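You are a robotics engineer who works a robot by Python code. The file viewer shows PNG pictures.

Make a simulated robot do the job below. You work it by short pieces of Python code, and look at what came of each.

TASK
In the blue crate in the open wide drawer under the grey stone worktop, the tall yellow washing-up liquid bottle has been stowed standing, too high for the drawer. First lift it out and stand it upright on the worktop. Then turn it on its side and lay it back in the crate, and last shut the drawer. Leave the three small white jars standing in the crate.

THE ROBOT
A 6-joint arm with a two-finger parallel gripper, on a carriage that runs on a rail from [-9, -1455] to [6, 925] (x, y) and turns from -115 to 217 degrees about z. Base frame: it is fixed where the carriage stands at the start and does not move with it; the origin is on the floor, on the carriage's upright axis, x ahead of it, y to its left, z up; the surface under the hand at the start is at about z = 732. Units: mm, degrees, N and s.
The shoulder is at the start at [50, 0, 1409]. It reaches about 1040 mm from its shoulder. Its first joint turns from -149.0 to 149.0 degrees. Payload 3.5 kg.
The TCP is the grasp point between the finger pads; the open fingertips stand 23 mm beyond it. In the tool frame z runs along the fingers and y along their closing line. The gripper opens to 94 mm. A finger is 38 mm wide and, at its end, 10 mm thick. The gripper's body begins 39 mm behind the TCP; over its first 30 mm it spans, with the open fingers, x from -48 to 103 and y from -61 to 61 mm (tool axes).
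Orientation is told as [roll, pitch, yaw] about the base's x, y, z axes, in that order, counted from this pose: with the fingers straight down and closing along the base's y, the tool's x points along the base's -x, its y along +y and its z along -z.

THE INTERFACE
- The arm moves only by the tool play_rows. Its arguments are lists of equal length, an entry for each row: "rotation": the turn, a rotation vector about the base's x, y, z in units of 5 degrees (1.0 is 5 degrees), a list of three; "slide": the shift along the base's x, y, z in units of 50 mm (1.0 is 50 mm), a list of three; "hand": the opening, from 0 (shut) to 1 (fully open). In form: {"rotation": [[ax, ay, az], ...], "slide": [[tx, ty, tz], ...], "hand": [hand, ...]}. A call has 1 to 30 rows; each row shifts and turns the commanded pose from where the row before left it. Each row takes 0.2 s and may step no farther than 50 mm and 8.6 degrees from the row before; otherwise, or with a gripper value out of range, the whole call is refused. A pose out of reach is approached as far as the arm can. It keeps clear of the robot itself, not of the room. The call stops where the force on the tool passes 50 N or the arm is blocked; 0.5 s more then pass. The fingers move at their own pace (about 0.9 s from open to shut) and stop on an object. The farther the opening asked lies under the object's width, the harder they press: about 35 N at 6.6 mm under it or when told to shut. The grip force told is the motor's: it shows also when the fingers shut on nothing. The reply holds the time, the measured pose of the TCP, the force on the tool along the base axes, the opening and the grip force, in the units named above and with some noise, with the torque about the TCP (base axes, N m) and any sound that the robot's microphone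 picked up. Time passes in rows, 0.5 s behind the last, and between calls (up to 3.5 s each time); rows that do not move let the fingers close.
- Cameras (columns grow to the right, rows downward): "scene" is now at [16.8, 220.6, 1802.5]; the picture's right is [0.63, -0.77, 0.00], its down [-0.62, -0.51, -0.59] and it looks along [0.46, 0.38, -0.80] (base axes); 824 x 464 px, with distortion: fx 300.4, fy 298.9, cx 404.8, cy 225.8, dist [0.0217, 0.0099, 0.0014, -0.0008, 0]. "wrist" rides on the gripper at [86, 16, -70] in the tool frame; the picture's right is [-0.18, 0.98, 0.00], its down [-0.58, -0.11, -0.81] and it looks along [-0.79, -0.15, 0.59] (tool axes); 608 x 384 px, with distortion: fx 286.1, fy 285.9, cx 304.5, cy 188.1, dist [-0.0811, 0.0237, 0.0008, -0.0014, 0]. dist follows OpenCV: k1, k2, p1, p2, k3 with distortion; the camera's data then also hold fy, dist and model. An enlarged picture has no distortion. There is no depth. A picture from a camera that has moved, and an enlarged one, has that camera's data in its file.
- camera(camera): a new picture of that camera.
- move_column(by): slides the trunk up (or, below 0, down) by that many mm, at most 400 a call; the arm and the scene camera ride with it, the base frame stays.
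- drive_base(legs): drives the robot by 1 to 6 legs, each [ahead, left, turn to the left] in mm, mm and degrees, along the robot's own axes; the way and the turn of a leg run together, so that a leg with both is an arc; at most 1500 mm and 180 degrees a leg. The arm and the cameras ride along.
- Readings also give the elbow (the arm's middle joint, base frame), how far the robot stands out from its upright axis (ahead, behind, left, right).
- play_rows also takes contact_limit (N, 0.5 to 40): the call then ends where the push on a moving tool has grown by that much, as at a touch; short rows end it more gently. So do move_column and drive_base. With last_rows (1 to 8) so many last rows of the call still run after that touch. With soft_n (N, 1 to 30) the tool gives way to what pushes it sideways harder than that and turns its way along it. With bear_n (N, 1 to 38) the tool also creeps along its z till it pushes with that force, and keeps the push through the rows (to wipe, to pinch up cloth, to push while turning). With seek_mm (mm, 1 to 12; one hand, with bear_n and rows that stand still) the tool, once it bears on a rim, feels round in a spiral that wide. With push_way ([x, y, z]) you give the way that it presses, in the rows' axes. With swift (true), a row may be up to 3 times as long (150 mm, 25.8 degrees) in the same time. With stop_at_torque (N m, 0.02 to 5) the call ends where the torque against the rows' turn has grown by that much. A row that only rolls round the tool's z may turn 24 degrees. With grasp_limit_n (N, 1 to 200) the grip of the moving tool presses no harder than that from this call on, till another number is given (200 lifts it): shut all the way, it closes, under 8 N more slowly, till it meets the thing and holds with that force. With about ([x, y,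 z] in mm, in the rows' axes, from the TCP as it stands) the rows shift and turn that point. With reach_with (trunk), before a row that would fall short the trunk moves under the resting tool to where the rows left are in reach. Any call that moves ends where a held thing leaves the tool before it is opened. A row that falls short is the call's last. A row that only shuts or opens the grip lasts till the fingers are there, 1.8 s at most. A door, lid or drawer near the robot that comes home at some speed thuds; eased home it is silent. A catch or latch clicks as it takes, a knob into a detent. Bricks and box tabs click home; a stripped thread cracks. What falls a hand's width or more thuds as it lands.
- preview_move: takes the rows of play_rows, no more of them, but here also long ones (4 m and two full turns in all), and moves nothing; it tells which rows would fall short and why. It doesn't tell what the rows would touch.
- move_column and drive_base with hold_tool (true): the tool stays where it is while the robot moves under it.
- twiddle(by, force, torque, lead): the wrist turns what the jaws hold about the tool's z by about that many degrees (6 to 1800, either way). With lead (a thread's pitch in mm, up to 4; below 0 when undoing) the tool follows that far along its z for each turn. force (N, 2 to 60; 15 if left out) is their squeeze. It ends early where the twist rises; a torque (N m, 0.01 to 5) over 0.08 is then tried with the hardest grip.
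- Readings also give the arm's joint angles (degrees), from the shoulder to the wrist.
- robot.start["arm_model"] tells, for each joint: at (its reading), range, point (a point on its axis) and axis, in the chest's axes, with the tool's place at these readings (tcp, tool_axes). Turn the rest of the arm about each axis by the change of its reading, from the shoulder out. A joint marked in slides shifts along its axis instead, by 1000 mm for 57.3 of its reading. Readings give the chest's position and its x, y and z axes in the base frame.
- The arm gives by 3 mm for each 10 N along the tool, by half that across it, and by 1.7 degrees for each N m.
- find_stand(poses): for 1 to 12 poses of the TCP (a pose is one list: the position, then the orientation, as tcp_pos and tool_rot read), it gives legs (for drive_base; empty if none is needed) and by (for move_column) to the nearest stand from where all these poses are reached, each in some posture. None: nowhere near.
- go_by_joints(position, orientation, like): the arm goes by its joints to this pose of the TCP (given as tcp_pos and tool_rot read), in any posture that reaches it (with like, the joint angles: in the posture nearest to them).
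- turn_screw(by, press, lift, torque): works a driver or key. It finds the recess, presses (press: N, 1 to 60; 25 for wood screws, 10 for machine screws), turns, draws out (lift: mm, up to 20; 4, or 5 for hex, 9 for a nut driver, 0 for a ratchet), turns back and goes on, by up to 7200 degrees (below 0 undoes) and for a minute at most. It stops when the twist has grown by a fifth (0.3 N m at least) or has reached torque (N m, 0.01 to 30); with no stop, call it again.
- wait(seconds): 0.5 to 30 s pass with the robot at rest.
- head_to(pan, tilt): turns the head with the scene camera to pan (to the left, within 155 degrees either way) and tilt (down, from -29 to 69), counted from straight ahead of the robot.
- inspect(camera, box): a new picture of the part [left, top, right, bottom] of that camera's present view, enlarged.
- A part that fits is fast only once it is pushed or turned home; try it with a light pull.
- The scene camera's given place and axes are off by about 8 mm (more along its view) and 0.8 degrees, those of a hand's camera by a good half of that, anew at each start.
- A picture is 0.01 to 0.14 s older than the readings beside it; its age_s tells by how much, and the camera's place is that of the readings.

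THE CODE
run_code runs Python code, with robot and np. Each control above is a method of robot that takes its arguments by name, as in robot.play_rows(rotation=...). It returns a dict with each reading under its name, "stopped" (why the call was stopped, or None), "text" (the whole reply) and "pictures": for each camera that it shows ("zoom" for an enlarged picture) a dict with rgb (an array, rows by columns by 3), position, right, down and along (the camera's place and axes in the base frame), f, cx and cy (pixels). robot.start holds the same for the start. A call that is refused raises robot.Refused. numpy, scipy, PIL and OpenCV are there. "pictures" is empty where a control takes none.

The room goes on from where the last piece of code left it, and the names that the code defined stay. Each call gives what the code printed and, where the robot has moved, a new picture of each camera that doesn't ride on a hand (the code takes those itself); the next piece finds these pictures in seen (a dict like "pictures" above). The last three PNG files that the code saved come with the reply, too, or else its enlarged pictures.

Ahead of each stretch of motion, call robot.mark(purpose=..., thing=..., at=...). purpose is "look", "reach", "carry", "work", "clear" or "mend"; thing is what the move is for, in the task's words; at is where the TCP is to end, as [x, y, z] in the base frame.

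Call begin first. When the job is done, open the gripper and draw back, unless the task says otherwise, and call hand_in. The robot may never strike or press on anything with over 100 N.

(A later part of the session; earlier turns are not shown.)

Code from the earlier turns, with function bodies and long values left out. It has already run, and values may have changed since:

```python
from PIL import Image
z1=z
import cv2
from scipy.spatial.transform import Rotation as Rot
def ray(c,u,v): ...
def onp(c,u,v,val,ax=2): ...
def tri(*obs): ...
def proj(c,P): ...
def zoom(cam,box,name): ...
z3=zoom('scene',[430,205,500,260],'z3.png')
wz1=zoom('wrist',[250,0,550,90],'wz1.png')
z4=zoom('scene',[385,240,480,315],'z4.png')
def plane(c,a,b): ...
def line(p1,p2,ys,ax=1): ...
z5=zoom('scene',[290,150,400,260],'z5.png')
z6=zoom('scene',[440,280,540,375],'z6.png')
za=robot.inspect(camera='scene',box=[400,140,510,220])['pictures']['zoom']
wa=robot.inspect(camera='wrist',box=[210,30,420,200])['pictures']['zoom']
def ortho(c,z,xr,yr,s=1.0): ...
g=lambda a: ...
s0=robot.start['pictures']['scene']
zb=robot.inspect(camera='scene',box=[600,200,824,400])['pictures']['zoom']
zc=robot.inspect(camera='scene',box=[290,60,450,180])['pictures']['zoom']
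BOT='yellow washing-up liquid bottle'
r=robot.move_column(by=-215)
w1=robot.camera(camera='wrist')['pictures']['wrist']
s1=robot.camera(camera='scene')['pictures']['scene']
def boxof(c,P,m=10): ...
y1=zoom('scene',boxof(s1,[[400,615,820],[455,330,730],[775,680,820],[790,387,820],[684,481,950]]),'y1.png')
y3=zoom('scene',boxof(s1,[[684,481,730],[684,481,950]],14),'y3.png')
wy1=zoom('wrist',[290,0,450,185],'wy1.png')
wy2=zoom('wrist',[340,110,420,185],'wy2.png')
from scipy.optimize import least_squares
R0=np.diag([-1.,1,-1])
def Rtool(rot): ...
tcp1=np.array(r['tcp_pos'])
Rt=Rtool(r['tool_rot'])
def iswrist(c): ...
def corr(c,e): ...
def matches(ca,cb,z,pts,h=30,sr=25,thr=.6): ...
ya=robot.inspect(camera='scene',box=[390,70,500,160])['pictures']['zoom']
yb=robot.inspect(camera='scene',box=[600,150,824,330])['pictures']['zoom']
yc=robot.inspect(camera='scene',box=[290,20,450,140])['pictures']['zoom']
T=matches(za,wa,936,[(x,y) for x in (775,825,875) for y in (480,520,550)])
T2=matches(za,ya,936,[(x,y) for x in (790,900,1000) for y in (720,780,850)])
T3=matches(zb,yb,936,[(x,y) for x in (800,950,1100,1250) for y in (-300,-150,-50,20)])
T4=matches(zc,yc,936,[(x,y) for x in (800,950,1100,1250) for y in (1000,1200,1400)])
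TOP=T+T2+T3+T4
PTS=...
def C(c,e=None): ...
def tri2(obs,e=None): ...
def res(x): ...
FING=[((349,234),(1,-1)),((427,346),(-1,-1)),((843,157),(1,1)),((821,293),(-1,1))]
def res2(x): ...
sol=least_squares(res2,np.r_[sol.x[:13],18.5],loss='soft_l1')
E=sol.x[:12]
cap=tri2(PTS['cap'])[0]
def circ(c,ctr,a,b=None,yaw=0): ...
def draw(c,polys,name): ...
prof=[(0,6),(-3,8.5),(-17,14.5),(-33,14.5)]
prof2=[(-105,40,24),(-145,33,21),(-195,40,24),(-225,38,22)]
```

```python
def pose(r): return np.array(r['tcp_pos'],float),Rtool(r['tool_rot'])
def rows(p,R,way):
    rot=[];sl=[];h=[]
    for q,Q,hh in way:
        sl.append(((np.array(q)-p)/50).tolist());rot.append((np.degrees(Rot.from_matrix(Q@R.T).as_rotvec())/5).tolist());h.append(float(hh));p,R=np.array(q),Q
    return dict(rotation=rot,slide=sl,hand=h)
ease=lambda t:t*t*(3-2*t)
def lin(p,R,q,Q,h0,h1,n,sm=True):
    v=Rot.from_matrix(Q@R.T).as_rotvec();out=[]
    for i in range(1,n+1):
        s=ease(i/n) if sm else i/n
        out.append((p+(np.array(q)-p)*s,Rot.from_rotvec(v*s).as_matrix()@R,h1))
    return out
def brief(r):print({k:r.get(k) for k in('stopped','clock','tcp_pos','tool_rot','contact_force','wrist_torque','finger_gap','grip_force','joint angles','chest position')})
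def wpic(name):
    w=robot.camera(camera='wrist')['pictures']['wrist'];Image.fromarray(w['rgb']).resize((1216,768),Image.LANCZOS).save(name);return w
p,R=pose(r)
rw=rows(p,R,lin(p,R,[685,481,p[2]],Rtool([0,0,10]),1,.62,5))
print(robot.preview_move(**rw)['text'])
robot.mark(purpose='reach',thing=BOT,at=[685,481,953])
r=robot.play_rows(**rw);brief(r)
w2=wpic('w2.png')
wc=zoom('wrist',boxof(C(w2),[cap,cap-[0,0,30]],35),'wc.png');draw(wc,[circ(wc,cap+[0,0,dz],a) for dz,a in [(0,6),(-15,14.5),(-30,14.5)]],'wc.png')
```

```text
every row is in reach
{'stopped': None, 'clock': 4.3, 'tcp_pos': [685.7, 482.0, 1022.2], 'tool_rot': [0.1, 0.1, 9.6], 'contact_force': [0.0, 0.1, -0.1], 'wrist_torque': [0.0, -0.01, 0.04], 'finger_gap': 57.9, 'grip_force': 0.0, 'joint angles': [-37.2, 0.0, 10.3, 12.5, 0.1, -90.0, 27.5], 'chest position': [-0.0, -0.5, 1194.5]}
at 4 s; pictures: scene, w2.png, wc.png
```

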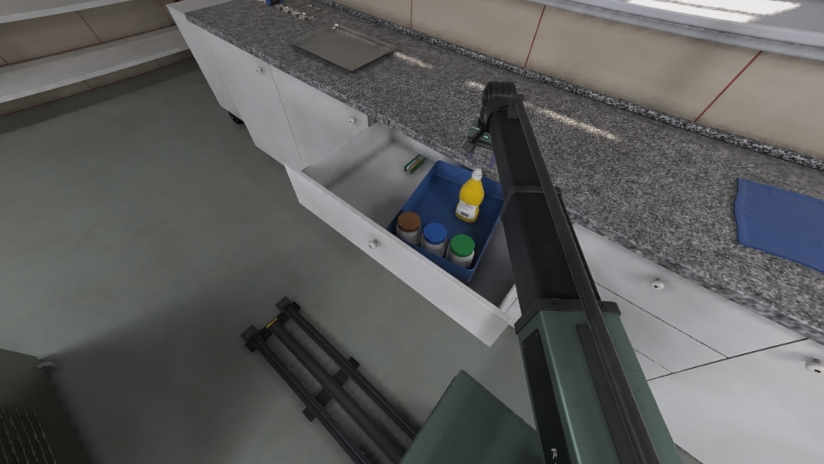

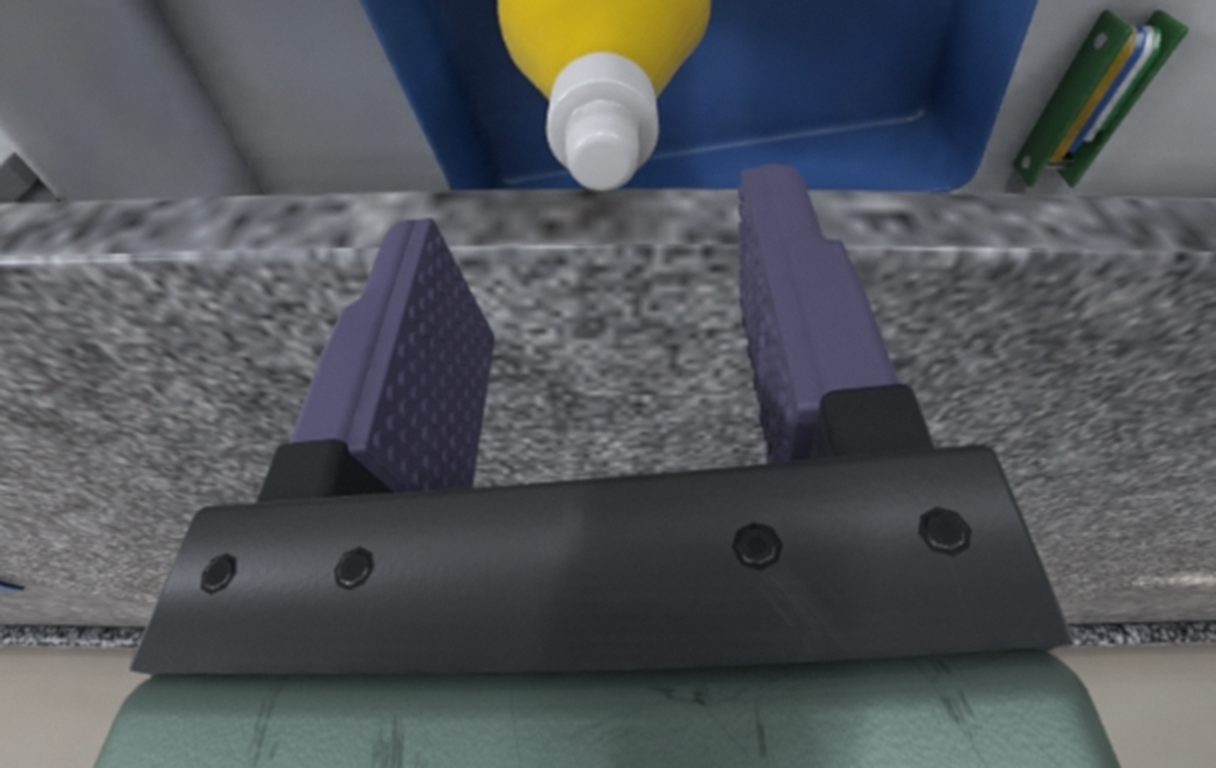

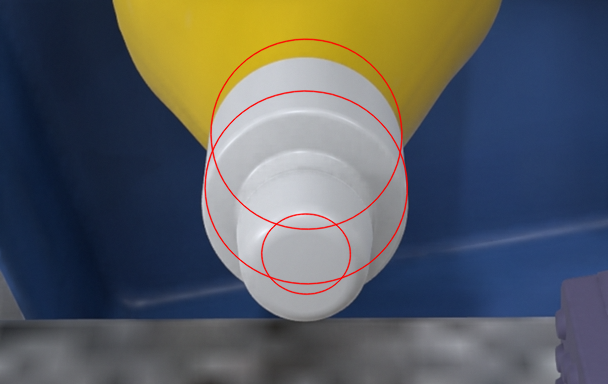

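```python
print(tri2([(wc,305,273),(wy2,305,297)]),tri2([(wc,305,273),(wy2,305,297),(z3,421,79),(y3,458,81)]))
r=robot.move_column(by=953.5-r['tcp_pos'][2]);brief(r)
w3=wpic('w3.png')
s=robot.camera(camera='scene')['pictures']['scene']
x1=zoom('scene',boxof(C(s),[[684,481,730],[684,481,1000]],14),'x1.png')
```

```text
(array([688.9, 481.6, 959.9]), array([-0.2,  0.5, -0.1,  0.2, -0.5,  0.1])) (array([687. , 481.9, 961.3]), array([-0.8,  0.7, -0.6,  0.1,  0. ,  0.1,  0.4, -0.2,  0.2,  0.4, -0.5,
        0.2]))
{'stopped': None, 'clock': 5.6, 'tcp_pos': [685.1, 481.9, 953.1], 'tool_rot': [0.2, 0.0, 9.6], 'contact_force': [-1.0, 0.5, -0.7], 'wrist_torque': [0.02, 0.05, -0.02], 'finger_gap': 57.9, 'grip_force': 0.0, 'joint angles': [-37.2, 0.0, 10.3, 12.5, 0.1, -90.0, 27.5], 'chest position': [0.1, 0.9, 1124.6]}
at 6 s; pictures: scene, w3.png, x1.png
```

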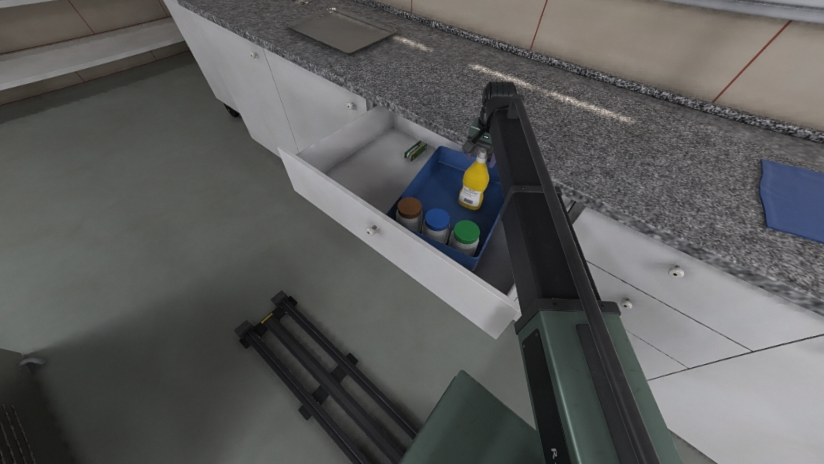

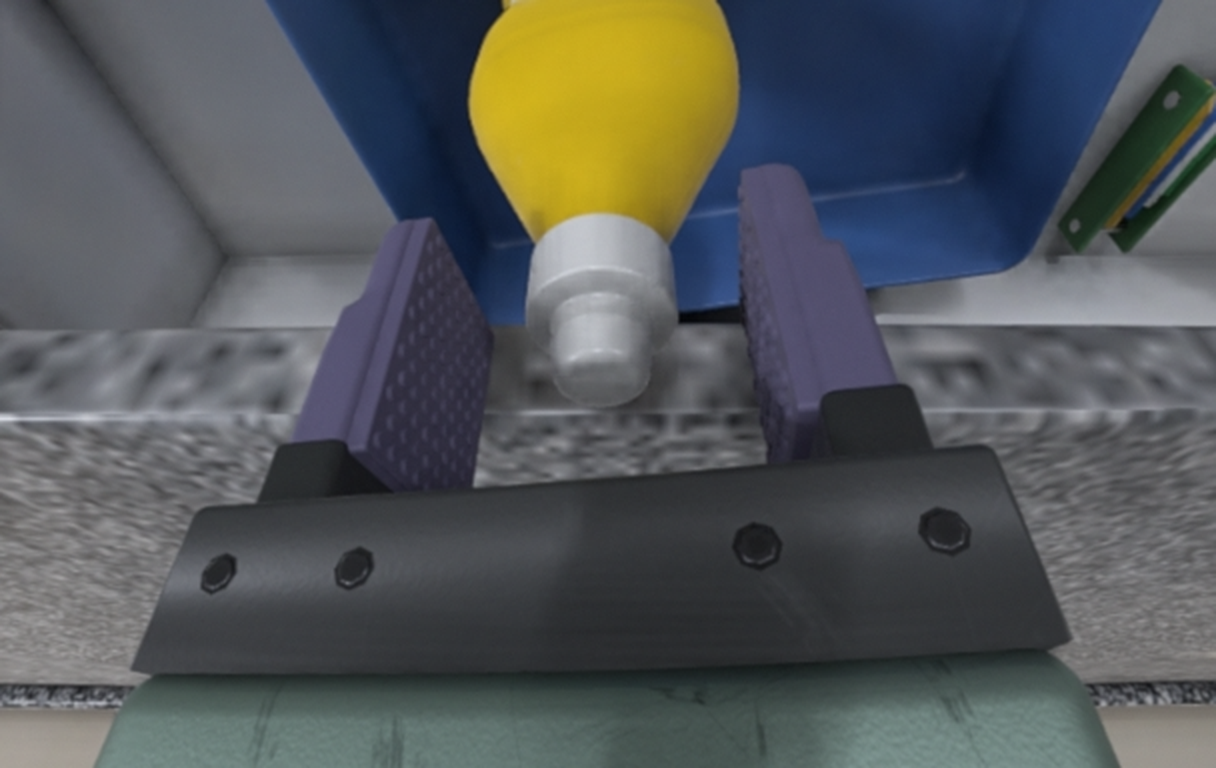

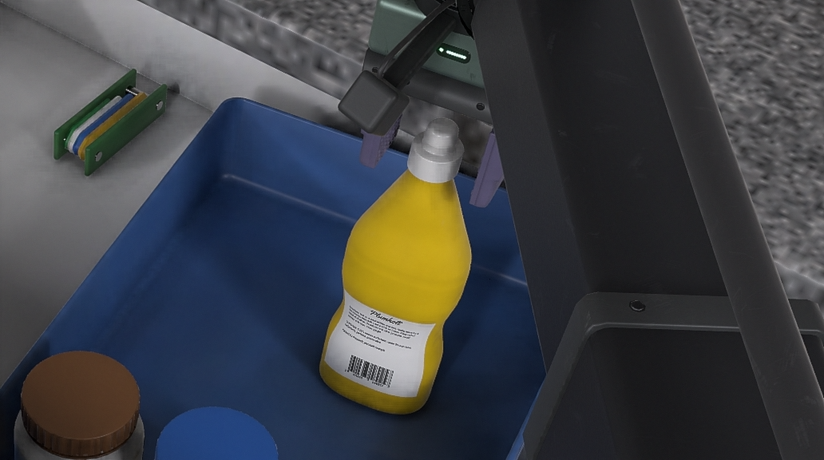

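```python
print(tri2([(wc,305,273),(wy2,305,297),(w3,601/2,381/2)]))
print('edge',[onp(C(w3),u,v,941) for u,v in [(20,208),(300,205),(590,205)]])
r=robot.play_rows(rotation=[[0,0,0]],slide=[[0,0,0]],hand=[0]);brief(r)
w4=wpic('w4.png')
```

```text
(array([690.2, 481.5, 957.9]), array([-0.2,  0.4, -0.2, -0.3, -0.9, -0.5,  0.5,  0.6,  0.7]))
edge [array([726.1, 325.1, 941. ]), array([725.3, 479.7, 941. ]), array([729.4, 641.6, 941. ])]
{'stopped': None, 'clock': 6.8, 'tcp_pos': [685.1, 482.0, 953.1], 'tool_rot': [0.0, 0.0, 10.0], 'contact_force': [-0.3, 1.1, 0.2], 'wrist_torque': [-0.04, 0.01, 0.02], 'finger_gap': 29.8, 'grip_force': 35.3, 'joint angles': [-37.2, 0.0, 10.3, 12.5, 0.0, -90.0, 27.2], 'chest position': [0.2, 1.0, 1124.7]}
at 7 s; pictures: scene, w4.png
```

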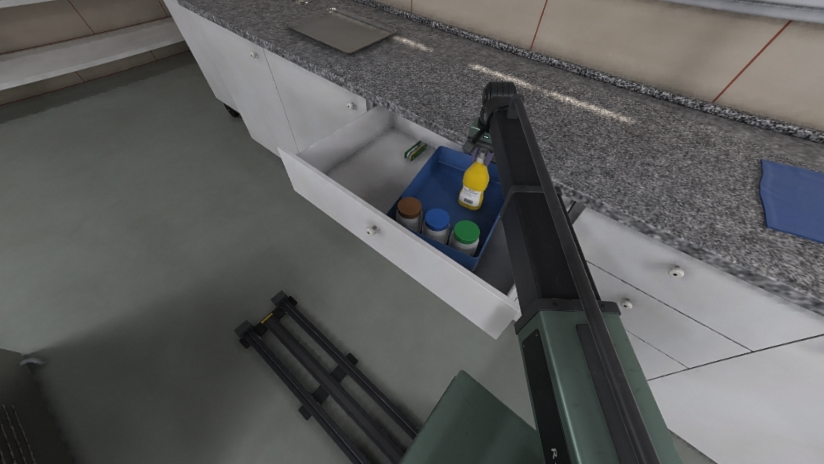

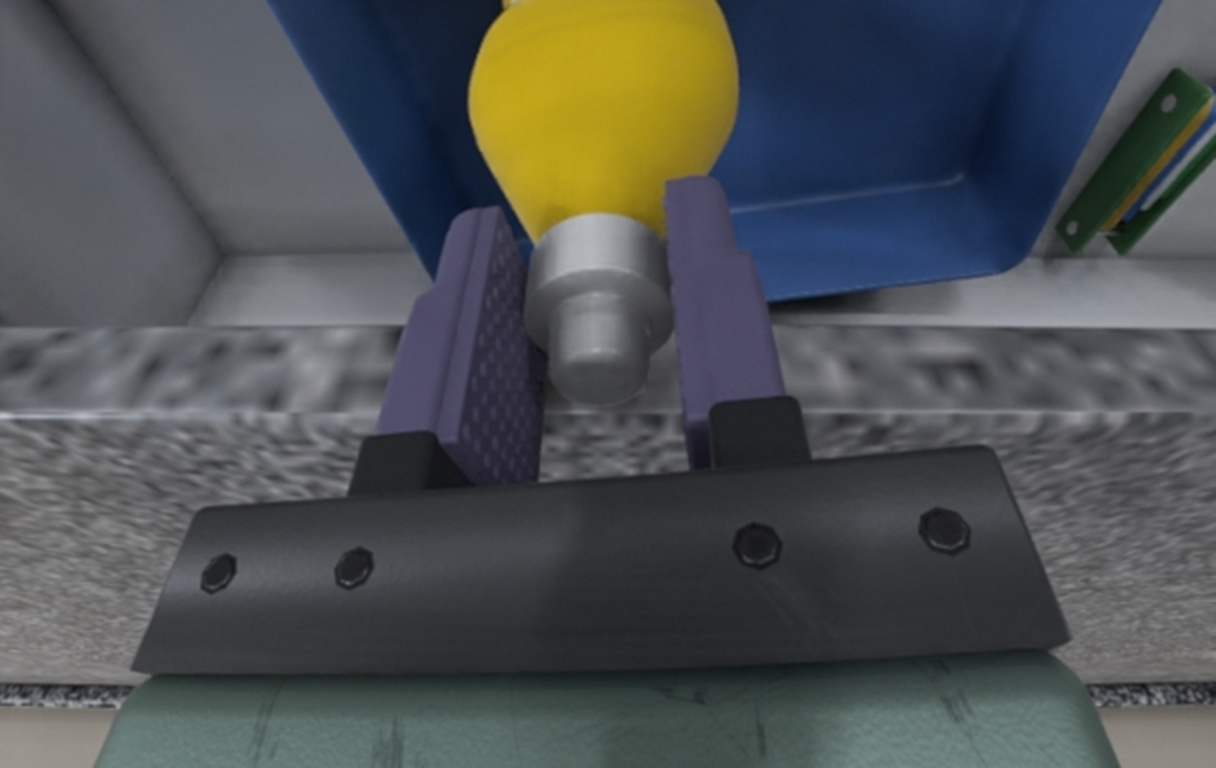

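```python
robot.mark(purpose='carry',thing=BOT,at=[815,410,1160])
r=robot.move_column(by=235);brief(r)
w5=wpic('w5.png')
s5=robot.camera(camera='scene')['pictures']['scene']
x2=zoom('scene',boxof(C(s5),[[684,481,940],[684,481,1200]],14),'x2.png')
x3=zoom('scene',boxof(C(s5),[[400,615,820],[455,330,730],[775,680,820],[790,387,820]]),'x3.png')
```

```text
{'stopped': None, 'clock': 10.0, 'tcp_pos': [685.0, 480.1, 1189.1], 'tool_rot': [0.0, 0.0, 10.0], 'contact_force': [0.5, 0.6, -2.4], 'wrist_torque': [0.0, 0.0, 0.01], 'finger_gap': 29.8, 'grip_force': 34.6, 'joint angles': [-37.2, 0.0, 10.3, 12.5, 0.1, -90.0, 27.2], 'chest position': [-0.0, -0.5, 1361.1]}
at 10 s; pictures: scene, w5.png, x2.png, x3.png
```

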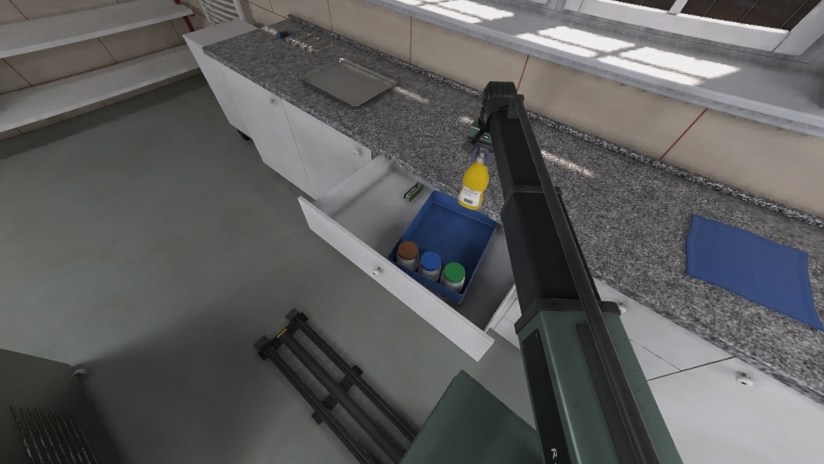

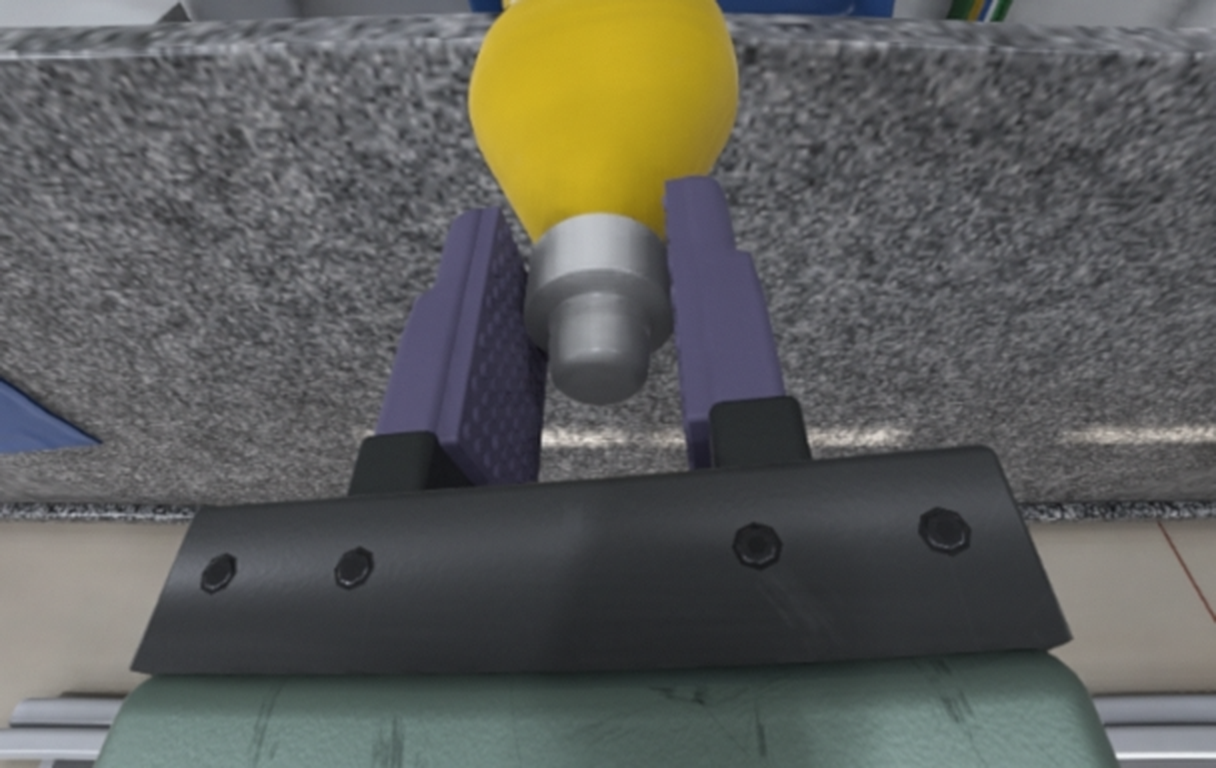

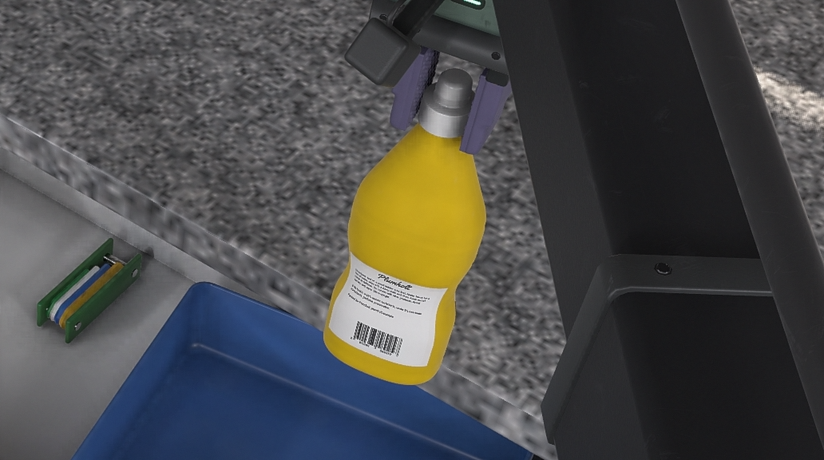

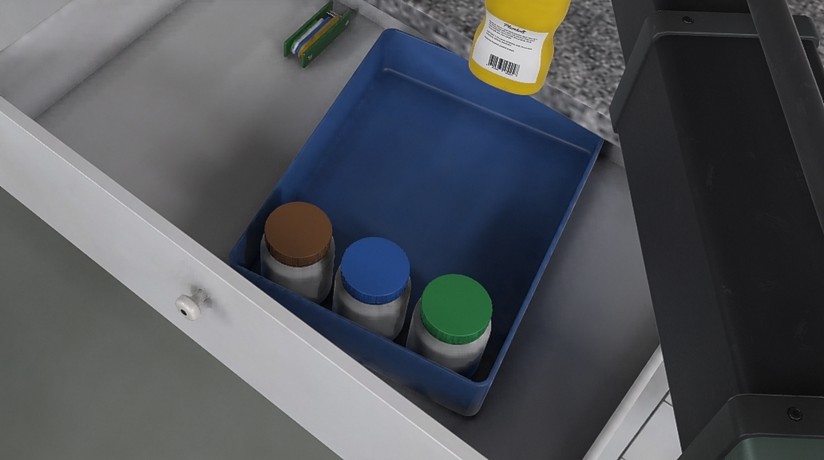

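```python
p,R=pose(r)
rw=rows(p,R,lin(p,R,[812,420,p[2]],Rtool([0,0,0]),0,0,8))
t=robot.preview_move(**rw)['text'];print(t);assert 'every row' in t
robot.mark(purpose='carry',thing=BOT,at=[812,420,1158])
r=robot.play_rows(**rw);brief(r)
assert r['stopped'] is None
r=robot.move_column(by=-40,contact_limit=3);print(r['text'])
w6=wpic('w6.png')
s6=robot.camera(camera='scene')['pictures']['scene']
x4=zoom('scene',boxof(C(s6),[[812,420,940],[812,420,1200]],14),'x4.png')
```

```text
every row is in reach
{'stopped': None, 'clock': 11.9, 'tcp_pos': [812.3, 421.9, 1189.9], 'tool_rot': [0.0, -0.2, -0.1], 'contact_force': [0.5, 0.1, -2.4], 'wrist_torque': [0.01, 0.02, -0.04], 'finger_gap': 29.8, 'grip_force': 35.2, 'joint angles': [-29.0, 0.0, 13.3, 13.6, -0.1, -89.8, 29.0], 'chest position': [0.7, 0.2, 1361.8]}
clock: 14.5
tcp_pos: [811.2, 422.4, 1159.2]
tool_rot: [0.0, -0.2, 0.0]
contact_force: [-0.1, 0.7, -2.0]
wrist_torque: [-0.01, -0.02, 0.01]
finger_gap: 30.0
grip_force: 34.8
joint angles: [-29.0, 0.0, 13.3, 13.6, -0.1, -89.9, 28.9]
elbow: [724.8, 372.0, 1329.0]
trunk travel left (down, up): [-854.0, 116.0]
robot x, y, heading: [-3.0, -0.7, 0.0]
stands out: [861.0, 287.0, 1136.0, 1665.0]
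chest position: [0.3, -0.6, 1331.1]
chest axes: [[1.0, -0.0001, 0.0003], [0.0001, 1.0, 0.0001], [-0.0003, -0.0001, 1.0]]
head pan, tilt: [39.3, 53.5]
stopped: the force on the tool changed by as much as was asked; the commanded pose is now the measured one
at 15 s; pictures: scene, w6.png, x4.png
```

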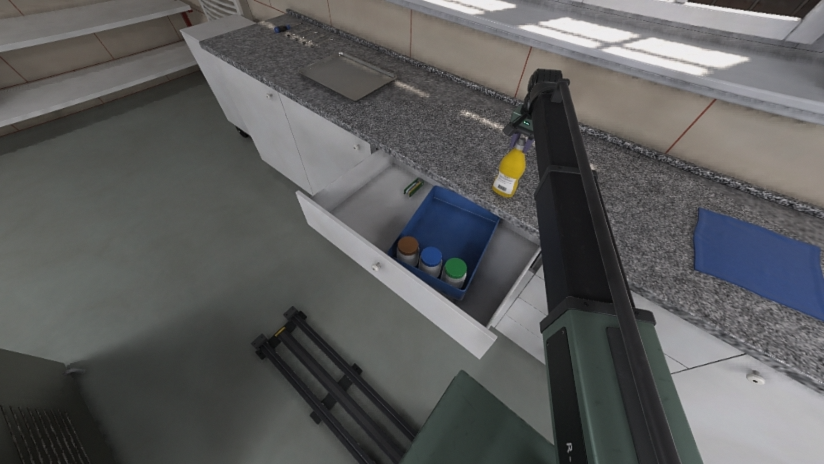

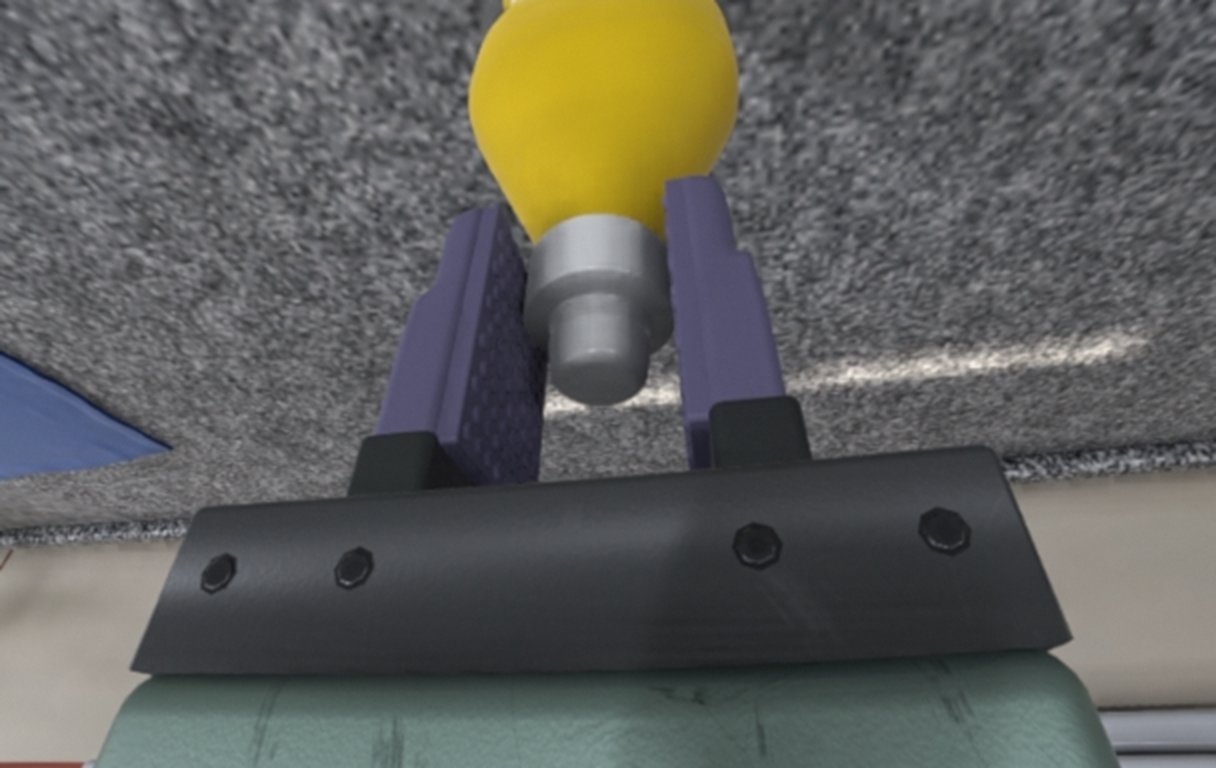

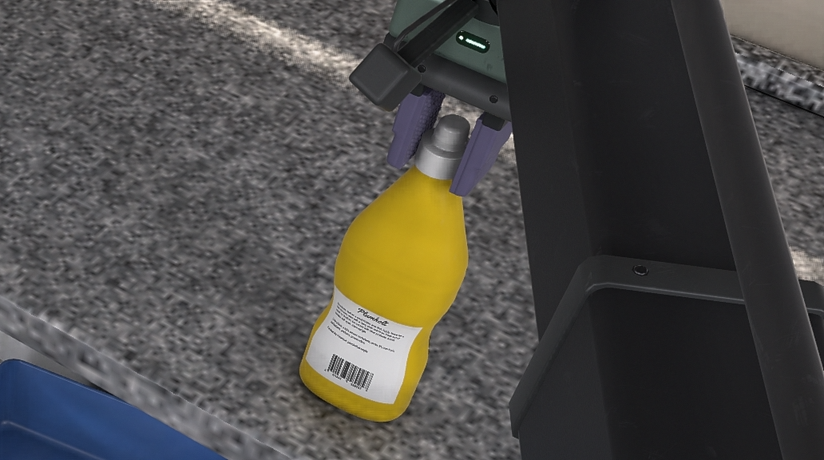

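```python
SH=np.array([50.,0]);L=172.
def Rj(phi,j5,j6,j7): return (Rot.from_euler('z',phi,degrees=True)*Rot.from_euler('x',j5,degrees=True)*Rot.from_euler('y',-(j6+90),degrees=True)).as_matrix()@R0@Rot.from_euler('z',j7,degrees=True).as_matrix()
def head(W): return np.degrees(np.arctan2(W[1]-SH[1],W[0]-SH[0]))
def fk(W,j): Q=Rj(head(W),*j);return np.array(W)+L*Q[:,2],Q
def trap(t,a=.15):
    t=np.clip(t,0,1);v=1/(1-a)
    return v*t*t/(2*a) if t<a else (1-v*(1-t)**2/(2*a) if t>1-a else v*(t-a/2))
def boxpts(x,y,z,n=7): return np.array(np.meshgrid(np.linspace(*x,n),np.linspace(*y,n),np.linspace(*z,n))).reshape(3,-1).T
GP=np.vstack([boxpts((-19,19),(47,61),(-39,23)),boxpts((-19,19),(-61,-47),(-39,23)),boxpts((-48,103),(-61,61),(-110,-39),14)])
BP=np.array([(0,9,9),(14,9,9),(15,15,15),(30,15,15),(85,40,24),(110,41,24),(140,34,22),(190,41,24),(224,39,23)])
def bottlepts(top):
    o=[]
    for d in np.arange(0,225,4):
        a,b=np.interp(d,BP[:,0],BP[:,1]),np.interp(d,BP[:,0],BP[:,2]);t=np.linspace(0,2*np.pi,30)
        o.append(np.stack([b*np.cos(t),a*np.sin(t),-d+0*t],1)+top)
    return np.vstack(o)
from scipy.spatial import cKDTree
p,R=pose(r);top=p+[3.5,0,6];kd=cKDTree(bottlepts(top))
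W0=p-L*R[:,2];W1=np.array([top[0]-L-85,top[1],W0[2]])
j0=np.array(r['joint angles'][4:]);j1=np.array([-90,-head(W1),-90])
way=[(p,R,.75)];N=29
for i in range(1,N+1):
    t=i/N;sw=1-(1-t)**2.2;sw*=min(1,.5+i/6) ;sr=trap((i-2)/(N-2),.1)
    q,Q=fk(W0+(W1-W0)*sw,j0+(j1-j0)*sr);way.append((q,Q,1))
rw=rows(p,R,way)
for (q,Q,h),a,b in zip(way,rw['rotation'],rw['slide']):print(q,round(np.linalg.norm(a)*5,1),round(np.linalg.norm(b)*50),'clear',kd.query(GP@Q.T+q)[0].min().round())
print(np.round(way[-1][1],2));print(robot.preview_move(**rw)['text'])
```

```text
[ 811.2  422.4 1159.2] 0.0 0 clear 30.0
[ 798.5  422.3 1159.2] 0.6 13 clear 30.0
[ 780.4  422.3 1159.2] 0.6 18 clear 32.0
[ 759.   421.1 1159.2] 1.9 21 clear 34.0
[ 748.8  417.7 1159.5] 4.1 11 clear 37.0
[ 743.2  412.3 1160.5] 6.5 8 clear 43.0
[ 739.5  406.6 1162.6] 7.1 7 clear 50.0
[ 736.5  401.4 1165.5] 7.2 7 clear 56.0
[ 734.1  396.6 1169.3] 7.3 7 clear 57.0
[ 732.3  392.3 1174. ] 7.4 7 clear 59.0
[ 731.   388.6 1179.5] 7.5 7 clear 61.0
[ 730.2  385.4 1185.7] 7.5 7 clear 63.0
[ 729.7  382.9 1192.6] 7.6 7 clear 65.0
[ 729.4  381.  1200.1] 7.6 8 clear 70.0
[ 729.4  379.7 1208.2] 7.7 8 clear 75.0
[ 729.6  379.1 1216.8] 7.8 9 clear 81.0
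[ 729.8  379.2 1225.8] 7.8 9 clear 86.0
[ 730.1  379.9 1235. ] 7.9 9 clear 89.0
[ 730.4  381.3 1244.6] 7.9 10 clear 93.0
[ 730.8  383.2 1254.2] 7.9 10 clear 95.0
[ 731.   385.8 1264. ] 8.0 10 clear 99.0
[ 731.2  389.  1273.7] 8.0 10 clear 104.0
[ 731.3  392.7 1283.2] 8.1 10 clear 110.0
[ 731.3  397.  1292.6] 8.1 10 clear 117.0
[ 731.2  401.7 1301.7] 8.2 10 clear 125.0
[ 731.   406.8 1310.4] 8.2 10 clear 134.0
[ 730.7  412.4 1318.7] 8.3 10 clear 144.0
[ 730.3  417.8 1325.8] 7.6 9 clear 154.0
[ 729.8  421.2 1329.9] 4.6 5 clear 160.0
[ 729.7  422.4 1331.2] 1.5 2 clear 162.0
[[-0. -0.  1.]
 [-0. -1. -0.]
 [ 1. -0. -0.]]
every row is in reach
at 15 s; pictures: scene
```

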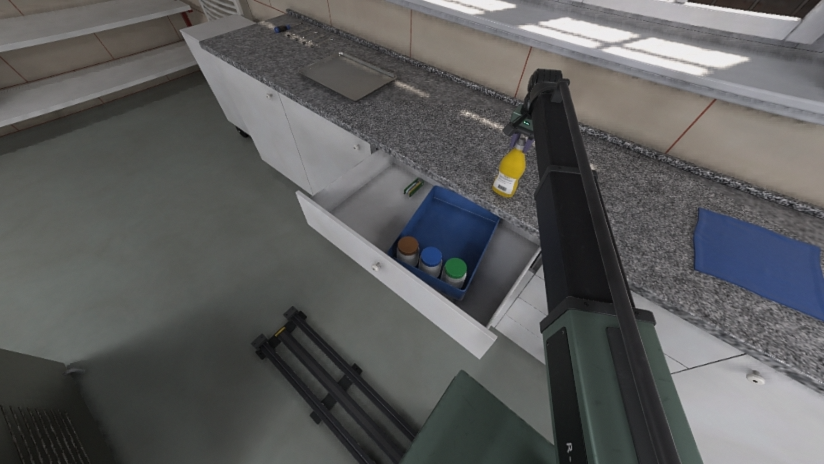

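```python
robot.mark(purpose='clear',thing=BOT,at=p.tolist())
r=robot.play_rows(rotation=[[0,0,0]],slide=[[0,0,0]],hand=[1]);brief(r)
robot.mark(purpose='reach',thing=BOT,at=[809,422,1026])
r=robot.play_rows(**{k:v[1:] for k,v in rw.items()});print(r['text'])
w7=wpic('w7.png')
s7=robot.camera(camera='scene')['pictures']['scene']
x5=zoom('scene',boxof(C(s7),[[812,420,940],[812,420,1170]],14),'x5.png')
```

```text
{'stopped': None, 'clock': 15.5, 'tcp_pos': [812.4, 422.2, 1157.4], 'tool_rot': [0.0, -0.2, 0.0], 'contact_force': [0.0, -0.4, 0.5], 'wrist_torque': [0.0, 0.0, 0.03], 'finger_gap': 94.1, 'grip_force': 0.0, 'joint angles': [-29.0, 0.0, 13.3, 13.6, -0.1, -89.8, 28.9], 'chest position': [-0.7, 0.3, 1327.6]}
clock: 21.6
tcp_pos: [730.4, 423.5, 1330.1]
tool_rot: [89.5, 89.8, -90.7]
contact_force: [-0.4, 0.3, 1.1]
wrist_torque: [0.0, 0.0, -0.01]
finger_gap: 94.1
grip_force: 0.0
joint angles: [-39.7, 0.0, 7.4, 7.6, -90.0, -40.0, -90.2]
elbow: [479.3, 358.3, 1325.1]
joints allow a turn about the tool's z of: [260.0, -80.0]
trunk travel left (down, up): [-854.0, 116.0]
robot x, y, heading: [-3.0, -0.7, 0.0]
stands out: [754.0, 287.0, 1136.0, 1665.0]
chest position: [-0.7, 0.3, 1327.4]
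chest axes: [[1.0, 0.0, 0.0], [0.0, 1.0, 0.0], [0.0, 0.0, 1.0]]
head pan, tilt: [39.3, 53.5]
at 22 s; pictures: scene, w7.png, x5.png
```

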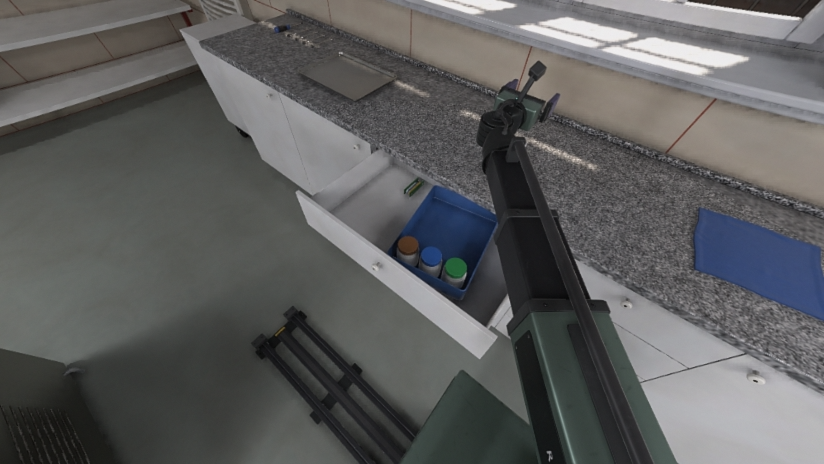

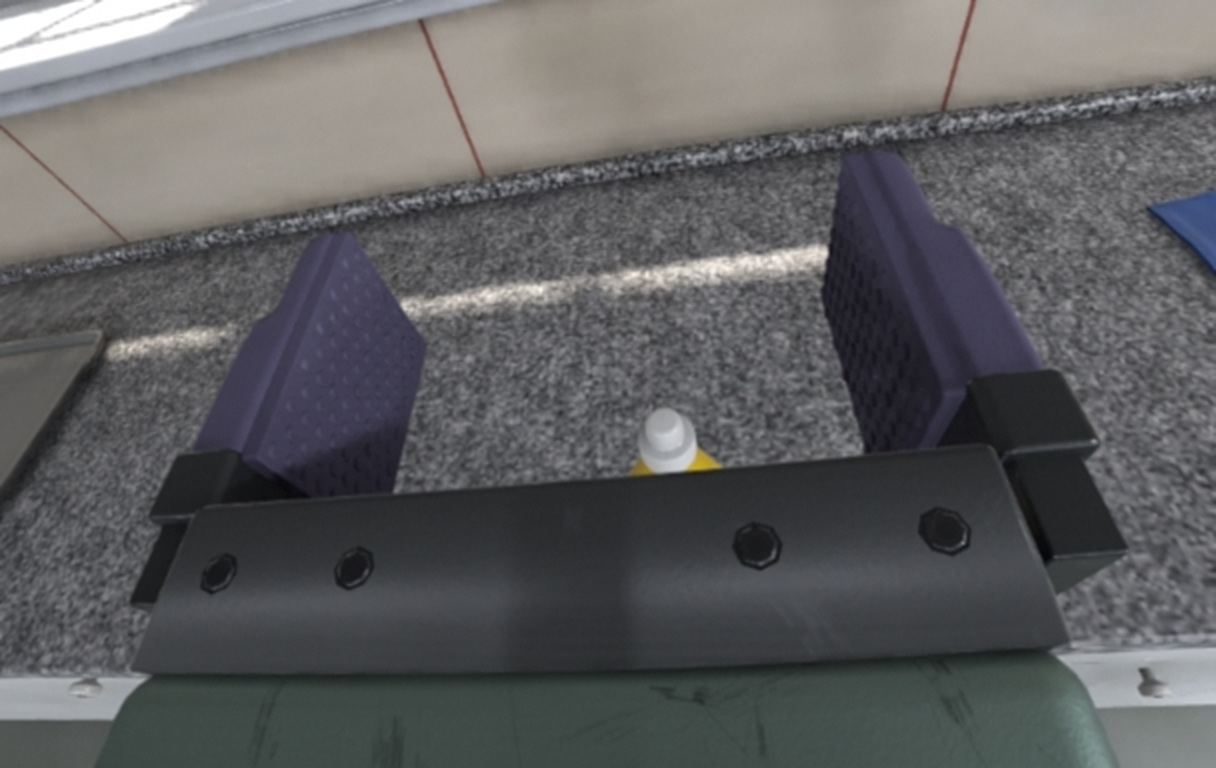

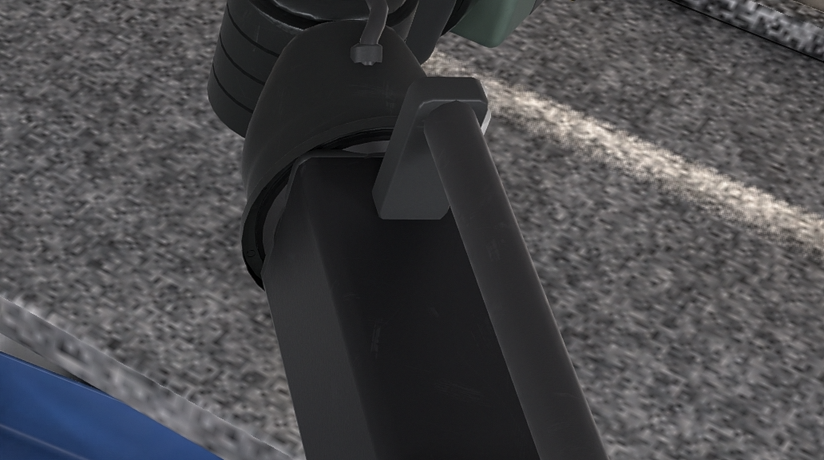

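```python
print('cap now',onp(C(w7),664/2-.25,423/2-.25,1164))
d1=zoom('scene',[285,180,335,230],'d1.png')
d2=zoom('scene',[455,310,515,365],'d2.png')
d3=zoom('scene',[440,180,680,400],'d3.png')
```

```text
cap now [ 812.3  424.3 1164. ]
at 22 s; pictures: d1.png, d2.png, d3.png
```

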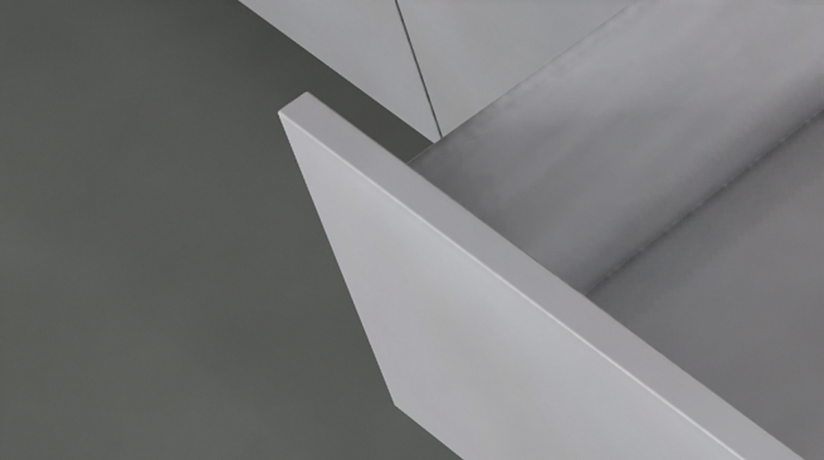

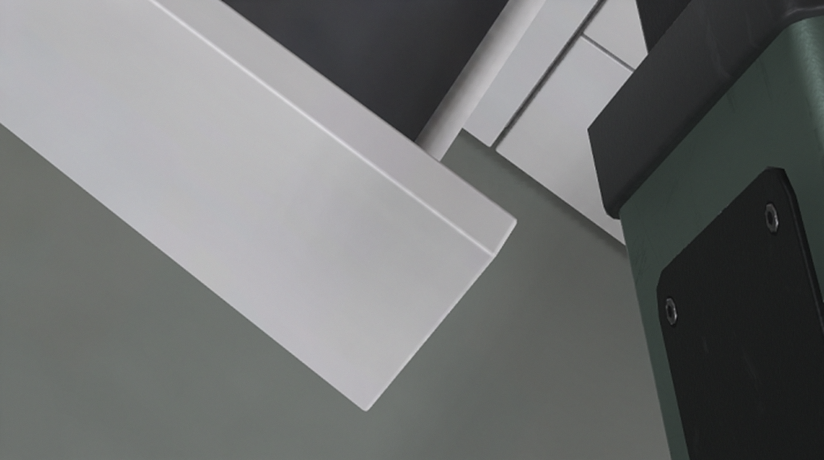

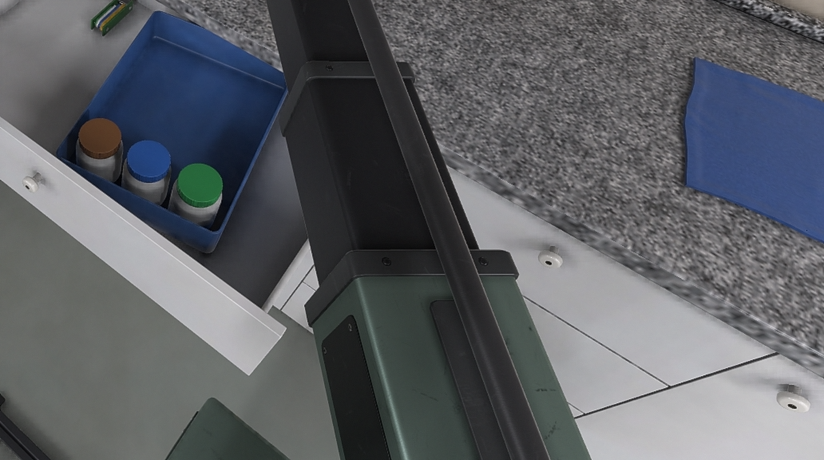

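```python
for n,o in {'L top':[(z5,230,236),(d1,278,113),(s,277,149),(s1,285,166)],'L bot':[(z5,278,354),(d1,395,404),(s,294,190)],'R top':[(z6,402,334),(d2,495,255)],'R bot':[(z6,338,412),(d2,366,410),(s,497,338),(s1,490,346)]}.items():
    p_,rr=tri2(o);print(n,p_,np.abs(rr).max().round(1))
for xx in (345,350,355):print(xx,[onp(C(c),u,v,xx,0) for c,u,v in [(d1,278,113),(d1,395,404),(d2,495,255),(d2,366,410)]])
print('knob',tri2([(z4,61,246),(y1,170,308),(x3,184,311),(s,370,232)])[0],'base',tri2([(z4,92,214),(y1,188,291),(x3,201,294)])[0])
for n,a,b,c in [('brown',(261,101),(293,224),(80,391)),('blue',(395,165),(376,262),None),('green',(536,233),(463,300),None)]:print(n,tri2([(z4,*a),(y1,*b)]+([(x1,*c)] if c else []))[0])
print('rim FL',tri2([(z1,358,60),(y1,385,34),(w1,1052/2,227/2)])[0],'NR',tri2([(z4,583,371),(y1,493,385)])[0])
ph=np.radians(39.7);ax=np.array([np.cos(ph),np.sin(ph),0]);lf=np.array([-np.sin(ph),np.cos(ph),0]);O=np.array([50,0,1329.])
def armray(c,u,v):
    o,d=ray(C(c),u,v);M=np.stack([ax,lf,[0,0,1]]);return M@(o-O),M@d
for n,c,u,v in [('green collar TL',d3,350,251),('TR',d3,511,251),('BL',d3,305,305),('screwL',d3,386,262),('screwR',d3,483,262),('mid TL',d3,345,200),('mid R',d3,460,200),('mid BL',d3,307,230),('collar TL',d3,306,61),('collar TR',d3,412,63),('collar BL',d3,279,121),('inner TL',x5,345,350),('inner BL',x5,283,370)]:
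    o,d=armray(c,u,v);print(n,[(h,(o+d*(h-o[2])/d[2])[:2].round().tolist()) for h in ((-25,-35,-45,-55) if 'BL' in n else (30,40,50,60))])
```

```text
L top [ 366.3 1039.2  880. ] 1.9
L bot [ 355.8 1015.9  714.7] 0.9
R top [349.4 186.7 902.7] 0.0
R bot [334.5 188.6 753.7] 0.7
345 [array([345. , 990.8, 931.9]), array([345. , 991.1, 745.6]), array([345. , 187.2, 913.2]), array([345. , 187.3, 720.5])]
350 [array([ 350. , 1002.2,  920.2]), array([ 350. , 1002.5,  731.1]), array([350. , 186.6, 901.2]), array([350. , 186.8, 705.7])]
355 [array([ 355. , 1013.5,  908.5]), array([ 355. , 1013.8,  716.6]), array([355. , 186. , 889.2]), array([355. , 186.2, 690.9])]
knob [324.6 601.7 847.6] base [354.1 608.2 834.2]
brown [463.7 570.1 860.6]
blue [488.1 487.8 843.7]
green [501.4 398.4 848. ]
rim FL [789.5 686.6 818.1] NR [467.1 336.5 806.7]
green collar TL [(30, [267.0, 40.0]), (40, [263.0, 44.0]), (50, [259.0, 49.0]), (60, [255.0, 53.0])]
TR [(30, [267.0, -58.0]), (40, [263.0, -51.0]), (50, [258.0, -44.0]), (60, [254.0, -36.0])]
BL [(-25, [254.0, 55.0]), (-35, [257.0, 51.0]), (-45, [260.0, 48.0]), (-55, [264.0, 44.0])]
screwL [(30, [260.0, 20.0]), (40, [256.0, 25.0]), (50, [252.0, 30.0]), (60, [248.0, 35.0])]
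screwR [(30, [260.0, -38.0]), (40, [256.0, -32.0]), (50, [252.0, -25.0]), (60, [248.0, -18.0])]
mid TL [(30, [302.0, 34.0]), (40, [297.0, 39.0]), (50, [291.0, 44.0]), (60, [286.0, 48.0])]
mid R [(30, [301.0, -40.0]), (40, [296.0, -33.0]), (50, [291.0, -26.0]), (60, [286.0, -19.0])]
mid BL [(-25, [307.0, 42.0]), (-35, [312.0, 38.0]), (-45, [316.0, 34.0]), (-55, [321.0, 30.0])]
collar TL [(30, [418.0, 34.0]), (40, [409.0, 39.0]), (50, [401.0, 43.0]), (60, [392.0, 48.0])]
collar TR [(30, [416.0, -45.0]), (40, [407.0, -38.0]), (50, [399.0, -31.0]), (60, [391.0, -25.0])]
collar BL [(-25, [402.0, 44.0]), (-35, [409.0, 40.0]), (-45, [415.0, 36.0]), (-55, [422.0, 33.0])]
inner TL [(30, [470.0, 33.0]), (40, [460.0, 38.0]), (50, [450.0, 43.0]), (60, [440.0, 47.0])]
inner BL [(-25, [515.0, 31.0]), (-35, [524.0, 27.0]), (-45, [534.0, 23.0]), (-55, [544.0, 19.0])]
at 22 s; pictures: none, as the robot has not moved
```

```python
def planeview(c,O,U,V,ur,vr,sc=3):
    us=np.arange(ur[0],ur[1],1/sc);vs=np.arange(vr[1],vr[0],-1/sc);Uu,Vv=np.meshgrid(us,vs)
    P=np.array(O)+Uu.reshape(-1,1)*U+Vv.reshape(-1,1)*V
    uv=proj(C(c),P).reshape(Uu.shape+(2,)).astype(np.float32);im=cv2.remap(c['rgb'],uv[...,0],uv[...,1],cv2.INTER_CUBIC)
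    for v in range(0,int(vr[1]),20):
        y=int((vr[1]-v)*sc);cv2.line(im,(0,y),(25,y),(255,0,0),1);cv2.putText(im,str(v),(0,y-2),0,.4,(255,60,60))
    return im
n10=np.array([np.cos(np.radians(10)),np.sin(np.radians(10)),0]);u10=np.array([n10[1],-n10[0],0]);Z=np.array([0,0,1.])
B0=np.array([687,481.7,734.])
ims=[planeview(x1,B0-17*n10,u10,Z,(-65,65),(-20,240)),planeview(x1,B0,u10,Z,(-65,65),(-20,240)),planeview(wy1,B0-17*n10,u10,Z,(-65,65),(-20,240))]
Image.fromarray(np.hstack(ims)).save('pv.png')
```

```text
at 22 s; pictures: pv.png
```

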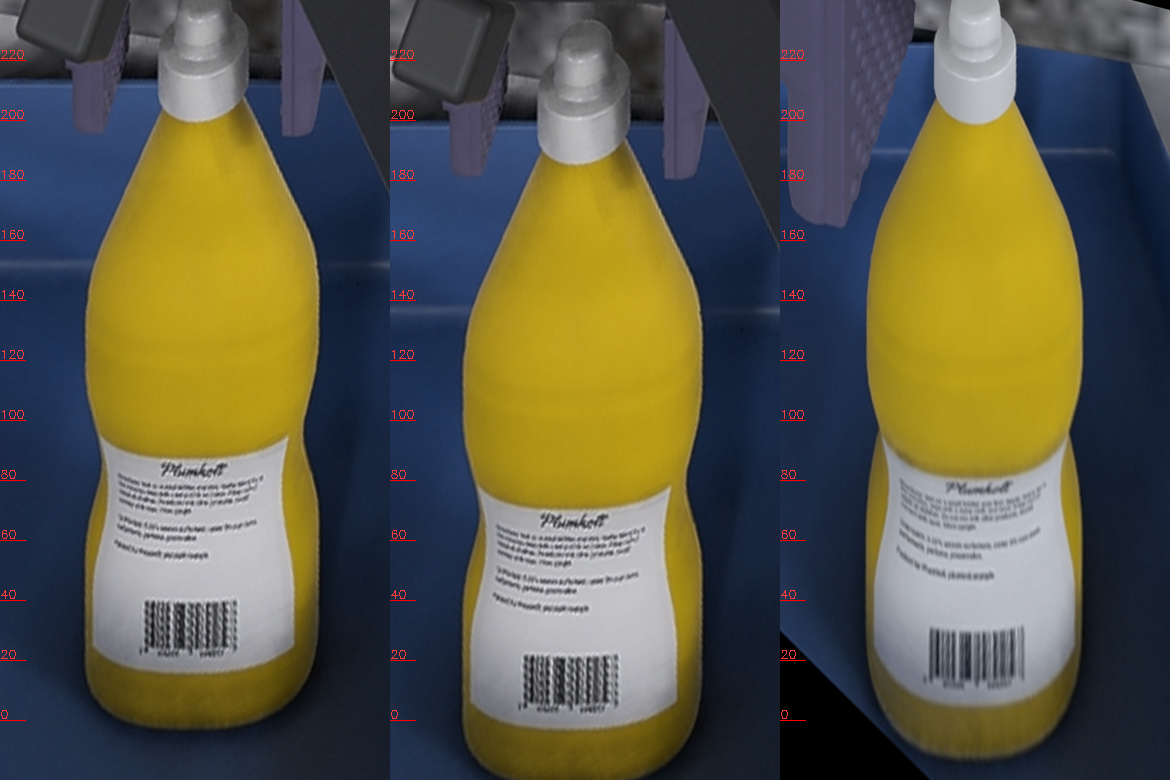

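```python
robot.mark(purpose='reach',thing=BOT,at=[802,423,1021])
r=robot.move_column(by=1021-1329);brief(r)
w8=wpic('w8.png')
s8=robot.camera(camera='scene')['pictures']['scene']
e1=zoom('scene',boxof(C(s8),[[353,1008,905],[353,1008,715]],14),'e1.png')
e2=zoom('scene',boxof(C(s8),[[349,187,905],[349,187,715],[349,300,905]],14),'e2.png')
```

```text
{'stopped': None, 'clock': 25.5, 'tcp_pos': [730.9, 422.9, 1020.2], 'tool_rot': [159.2, 89.9, -21.0], 'contact_force': [0.9, 0.1, -0.2], 'wrist_torque': [0.0, -0.03, -0.01], 'finger_gap': 94.1, 'grip_force': 0.0, 'joint angles': [-39.7, 0.0, 7.4, 7.6, -90.1, -39.9, -90.0], 'chest position': [-1.7, 0.1, 1021.3]}
at 26 s; pictures: scene, w8.png, e1.png, e2.png
```

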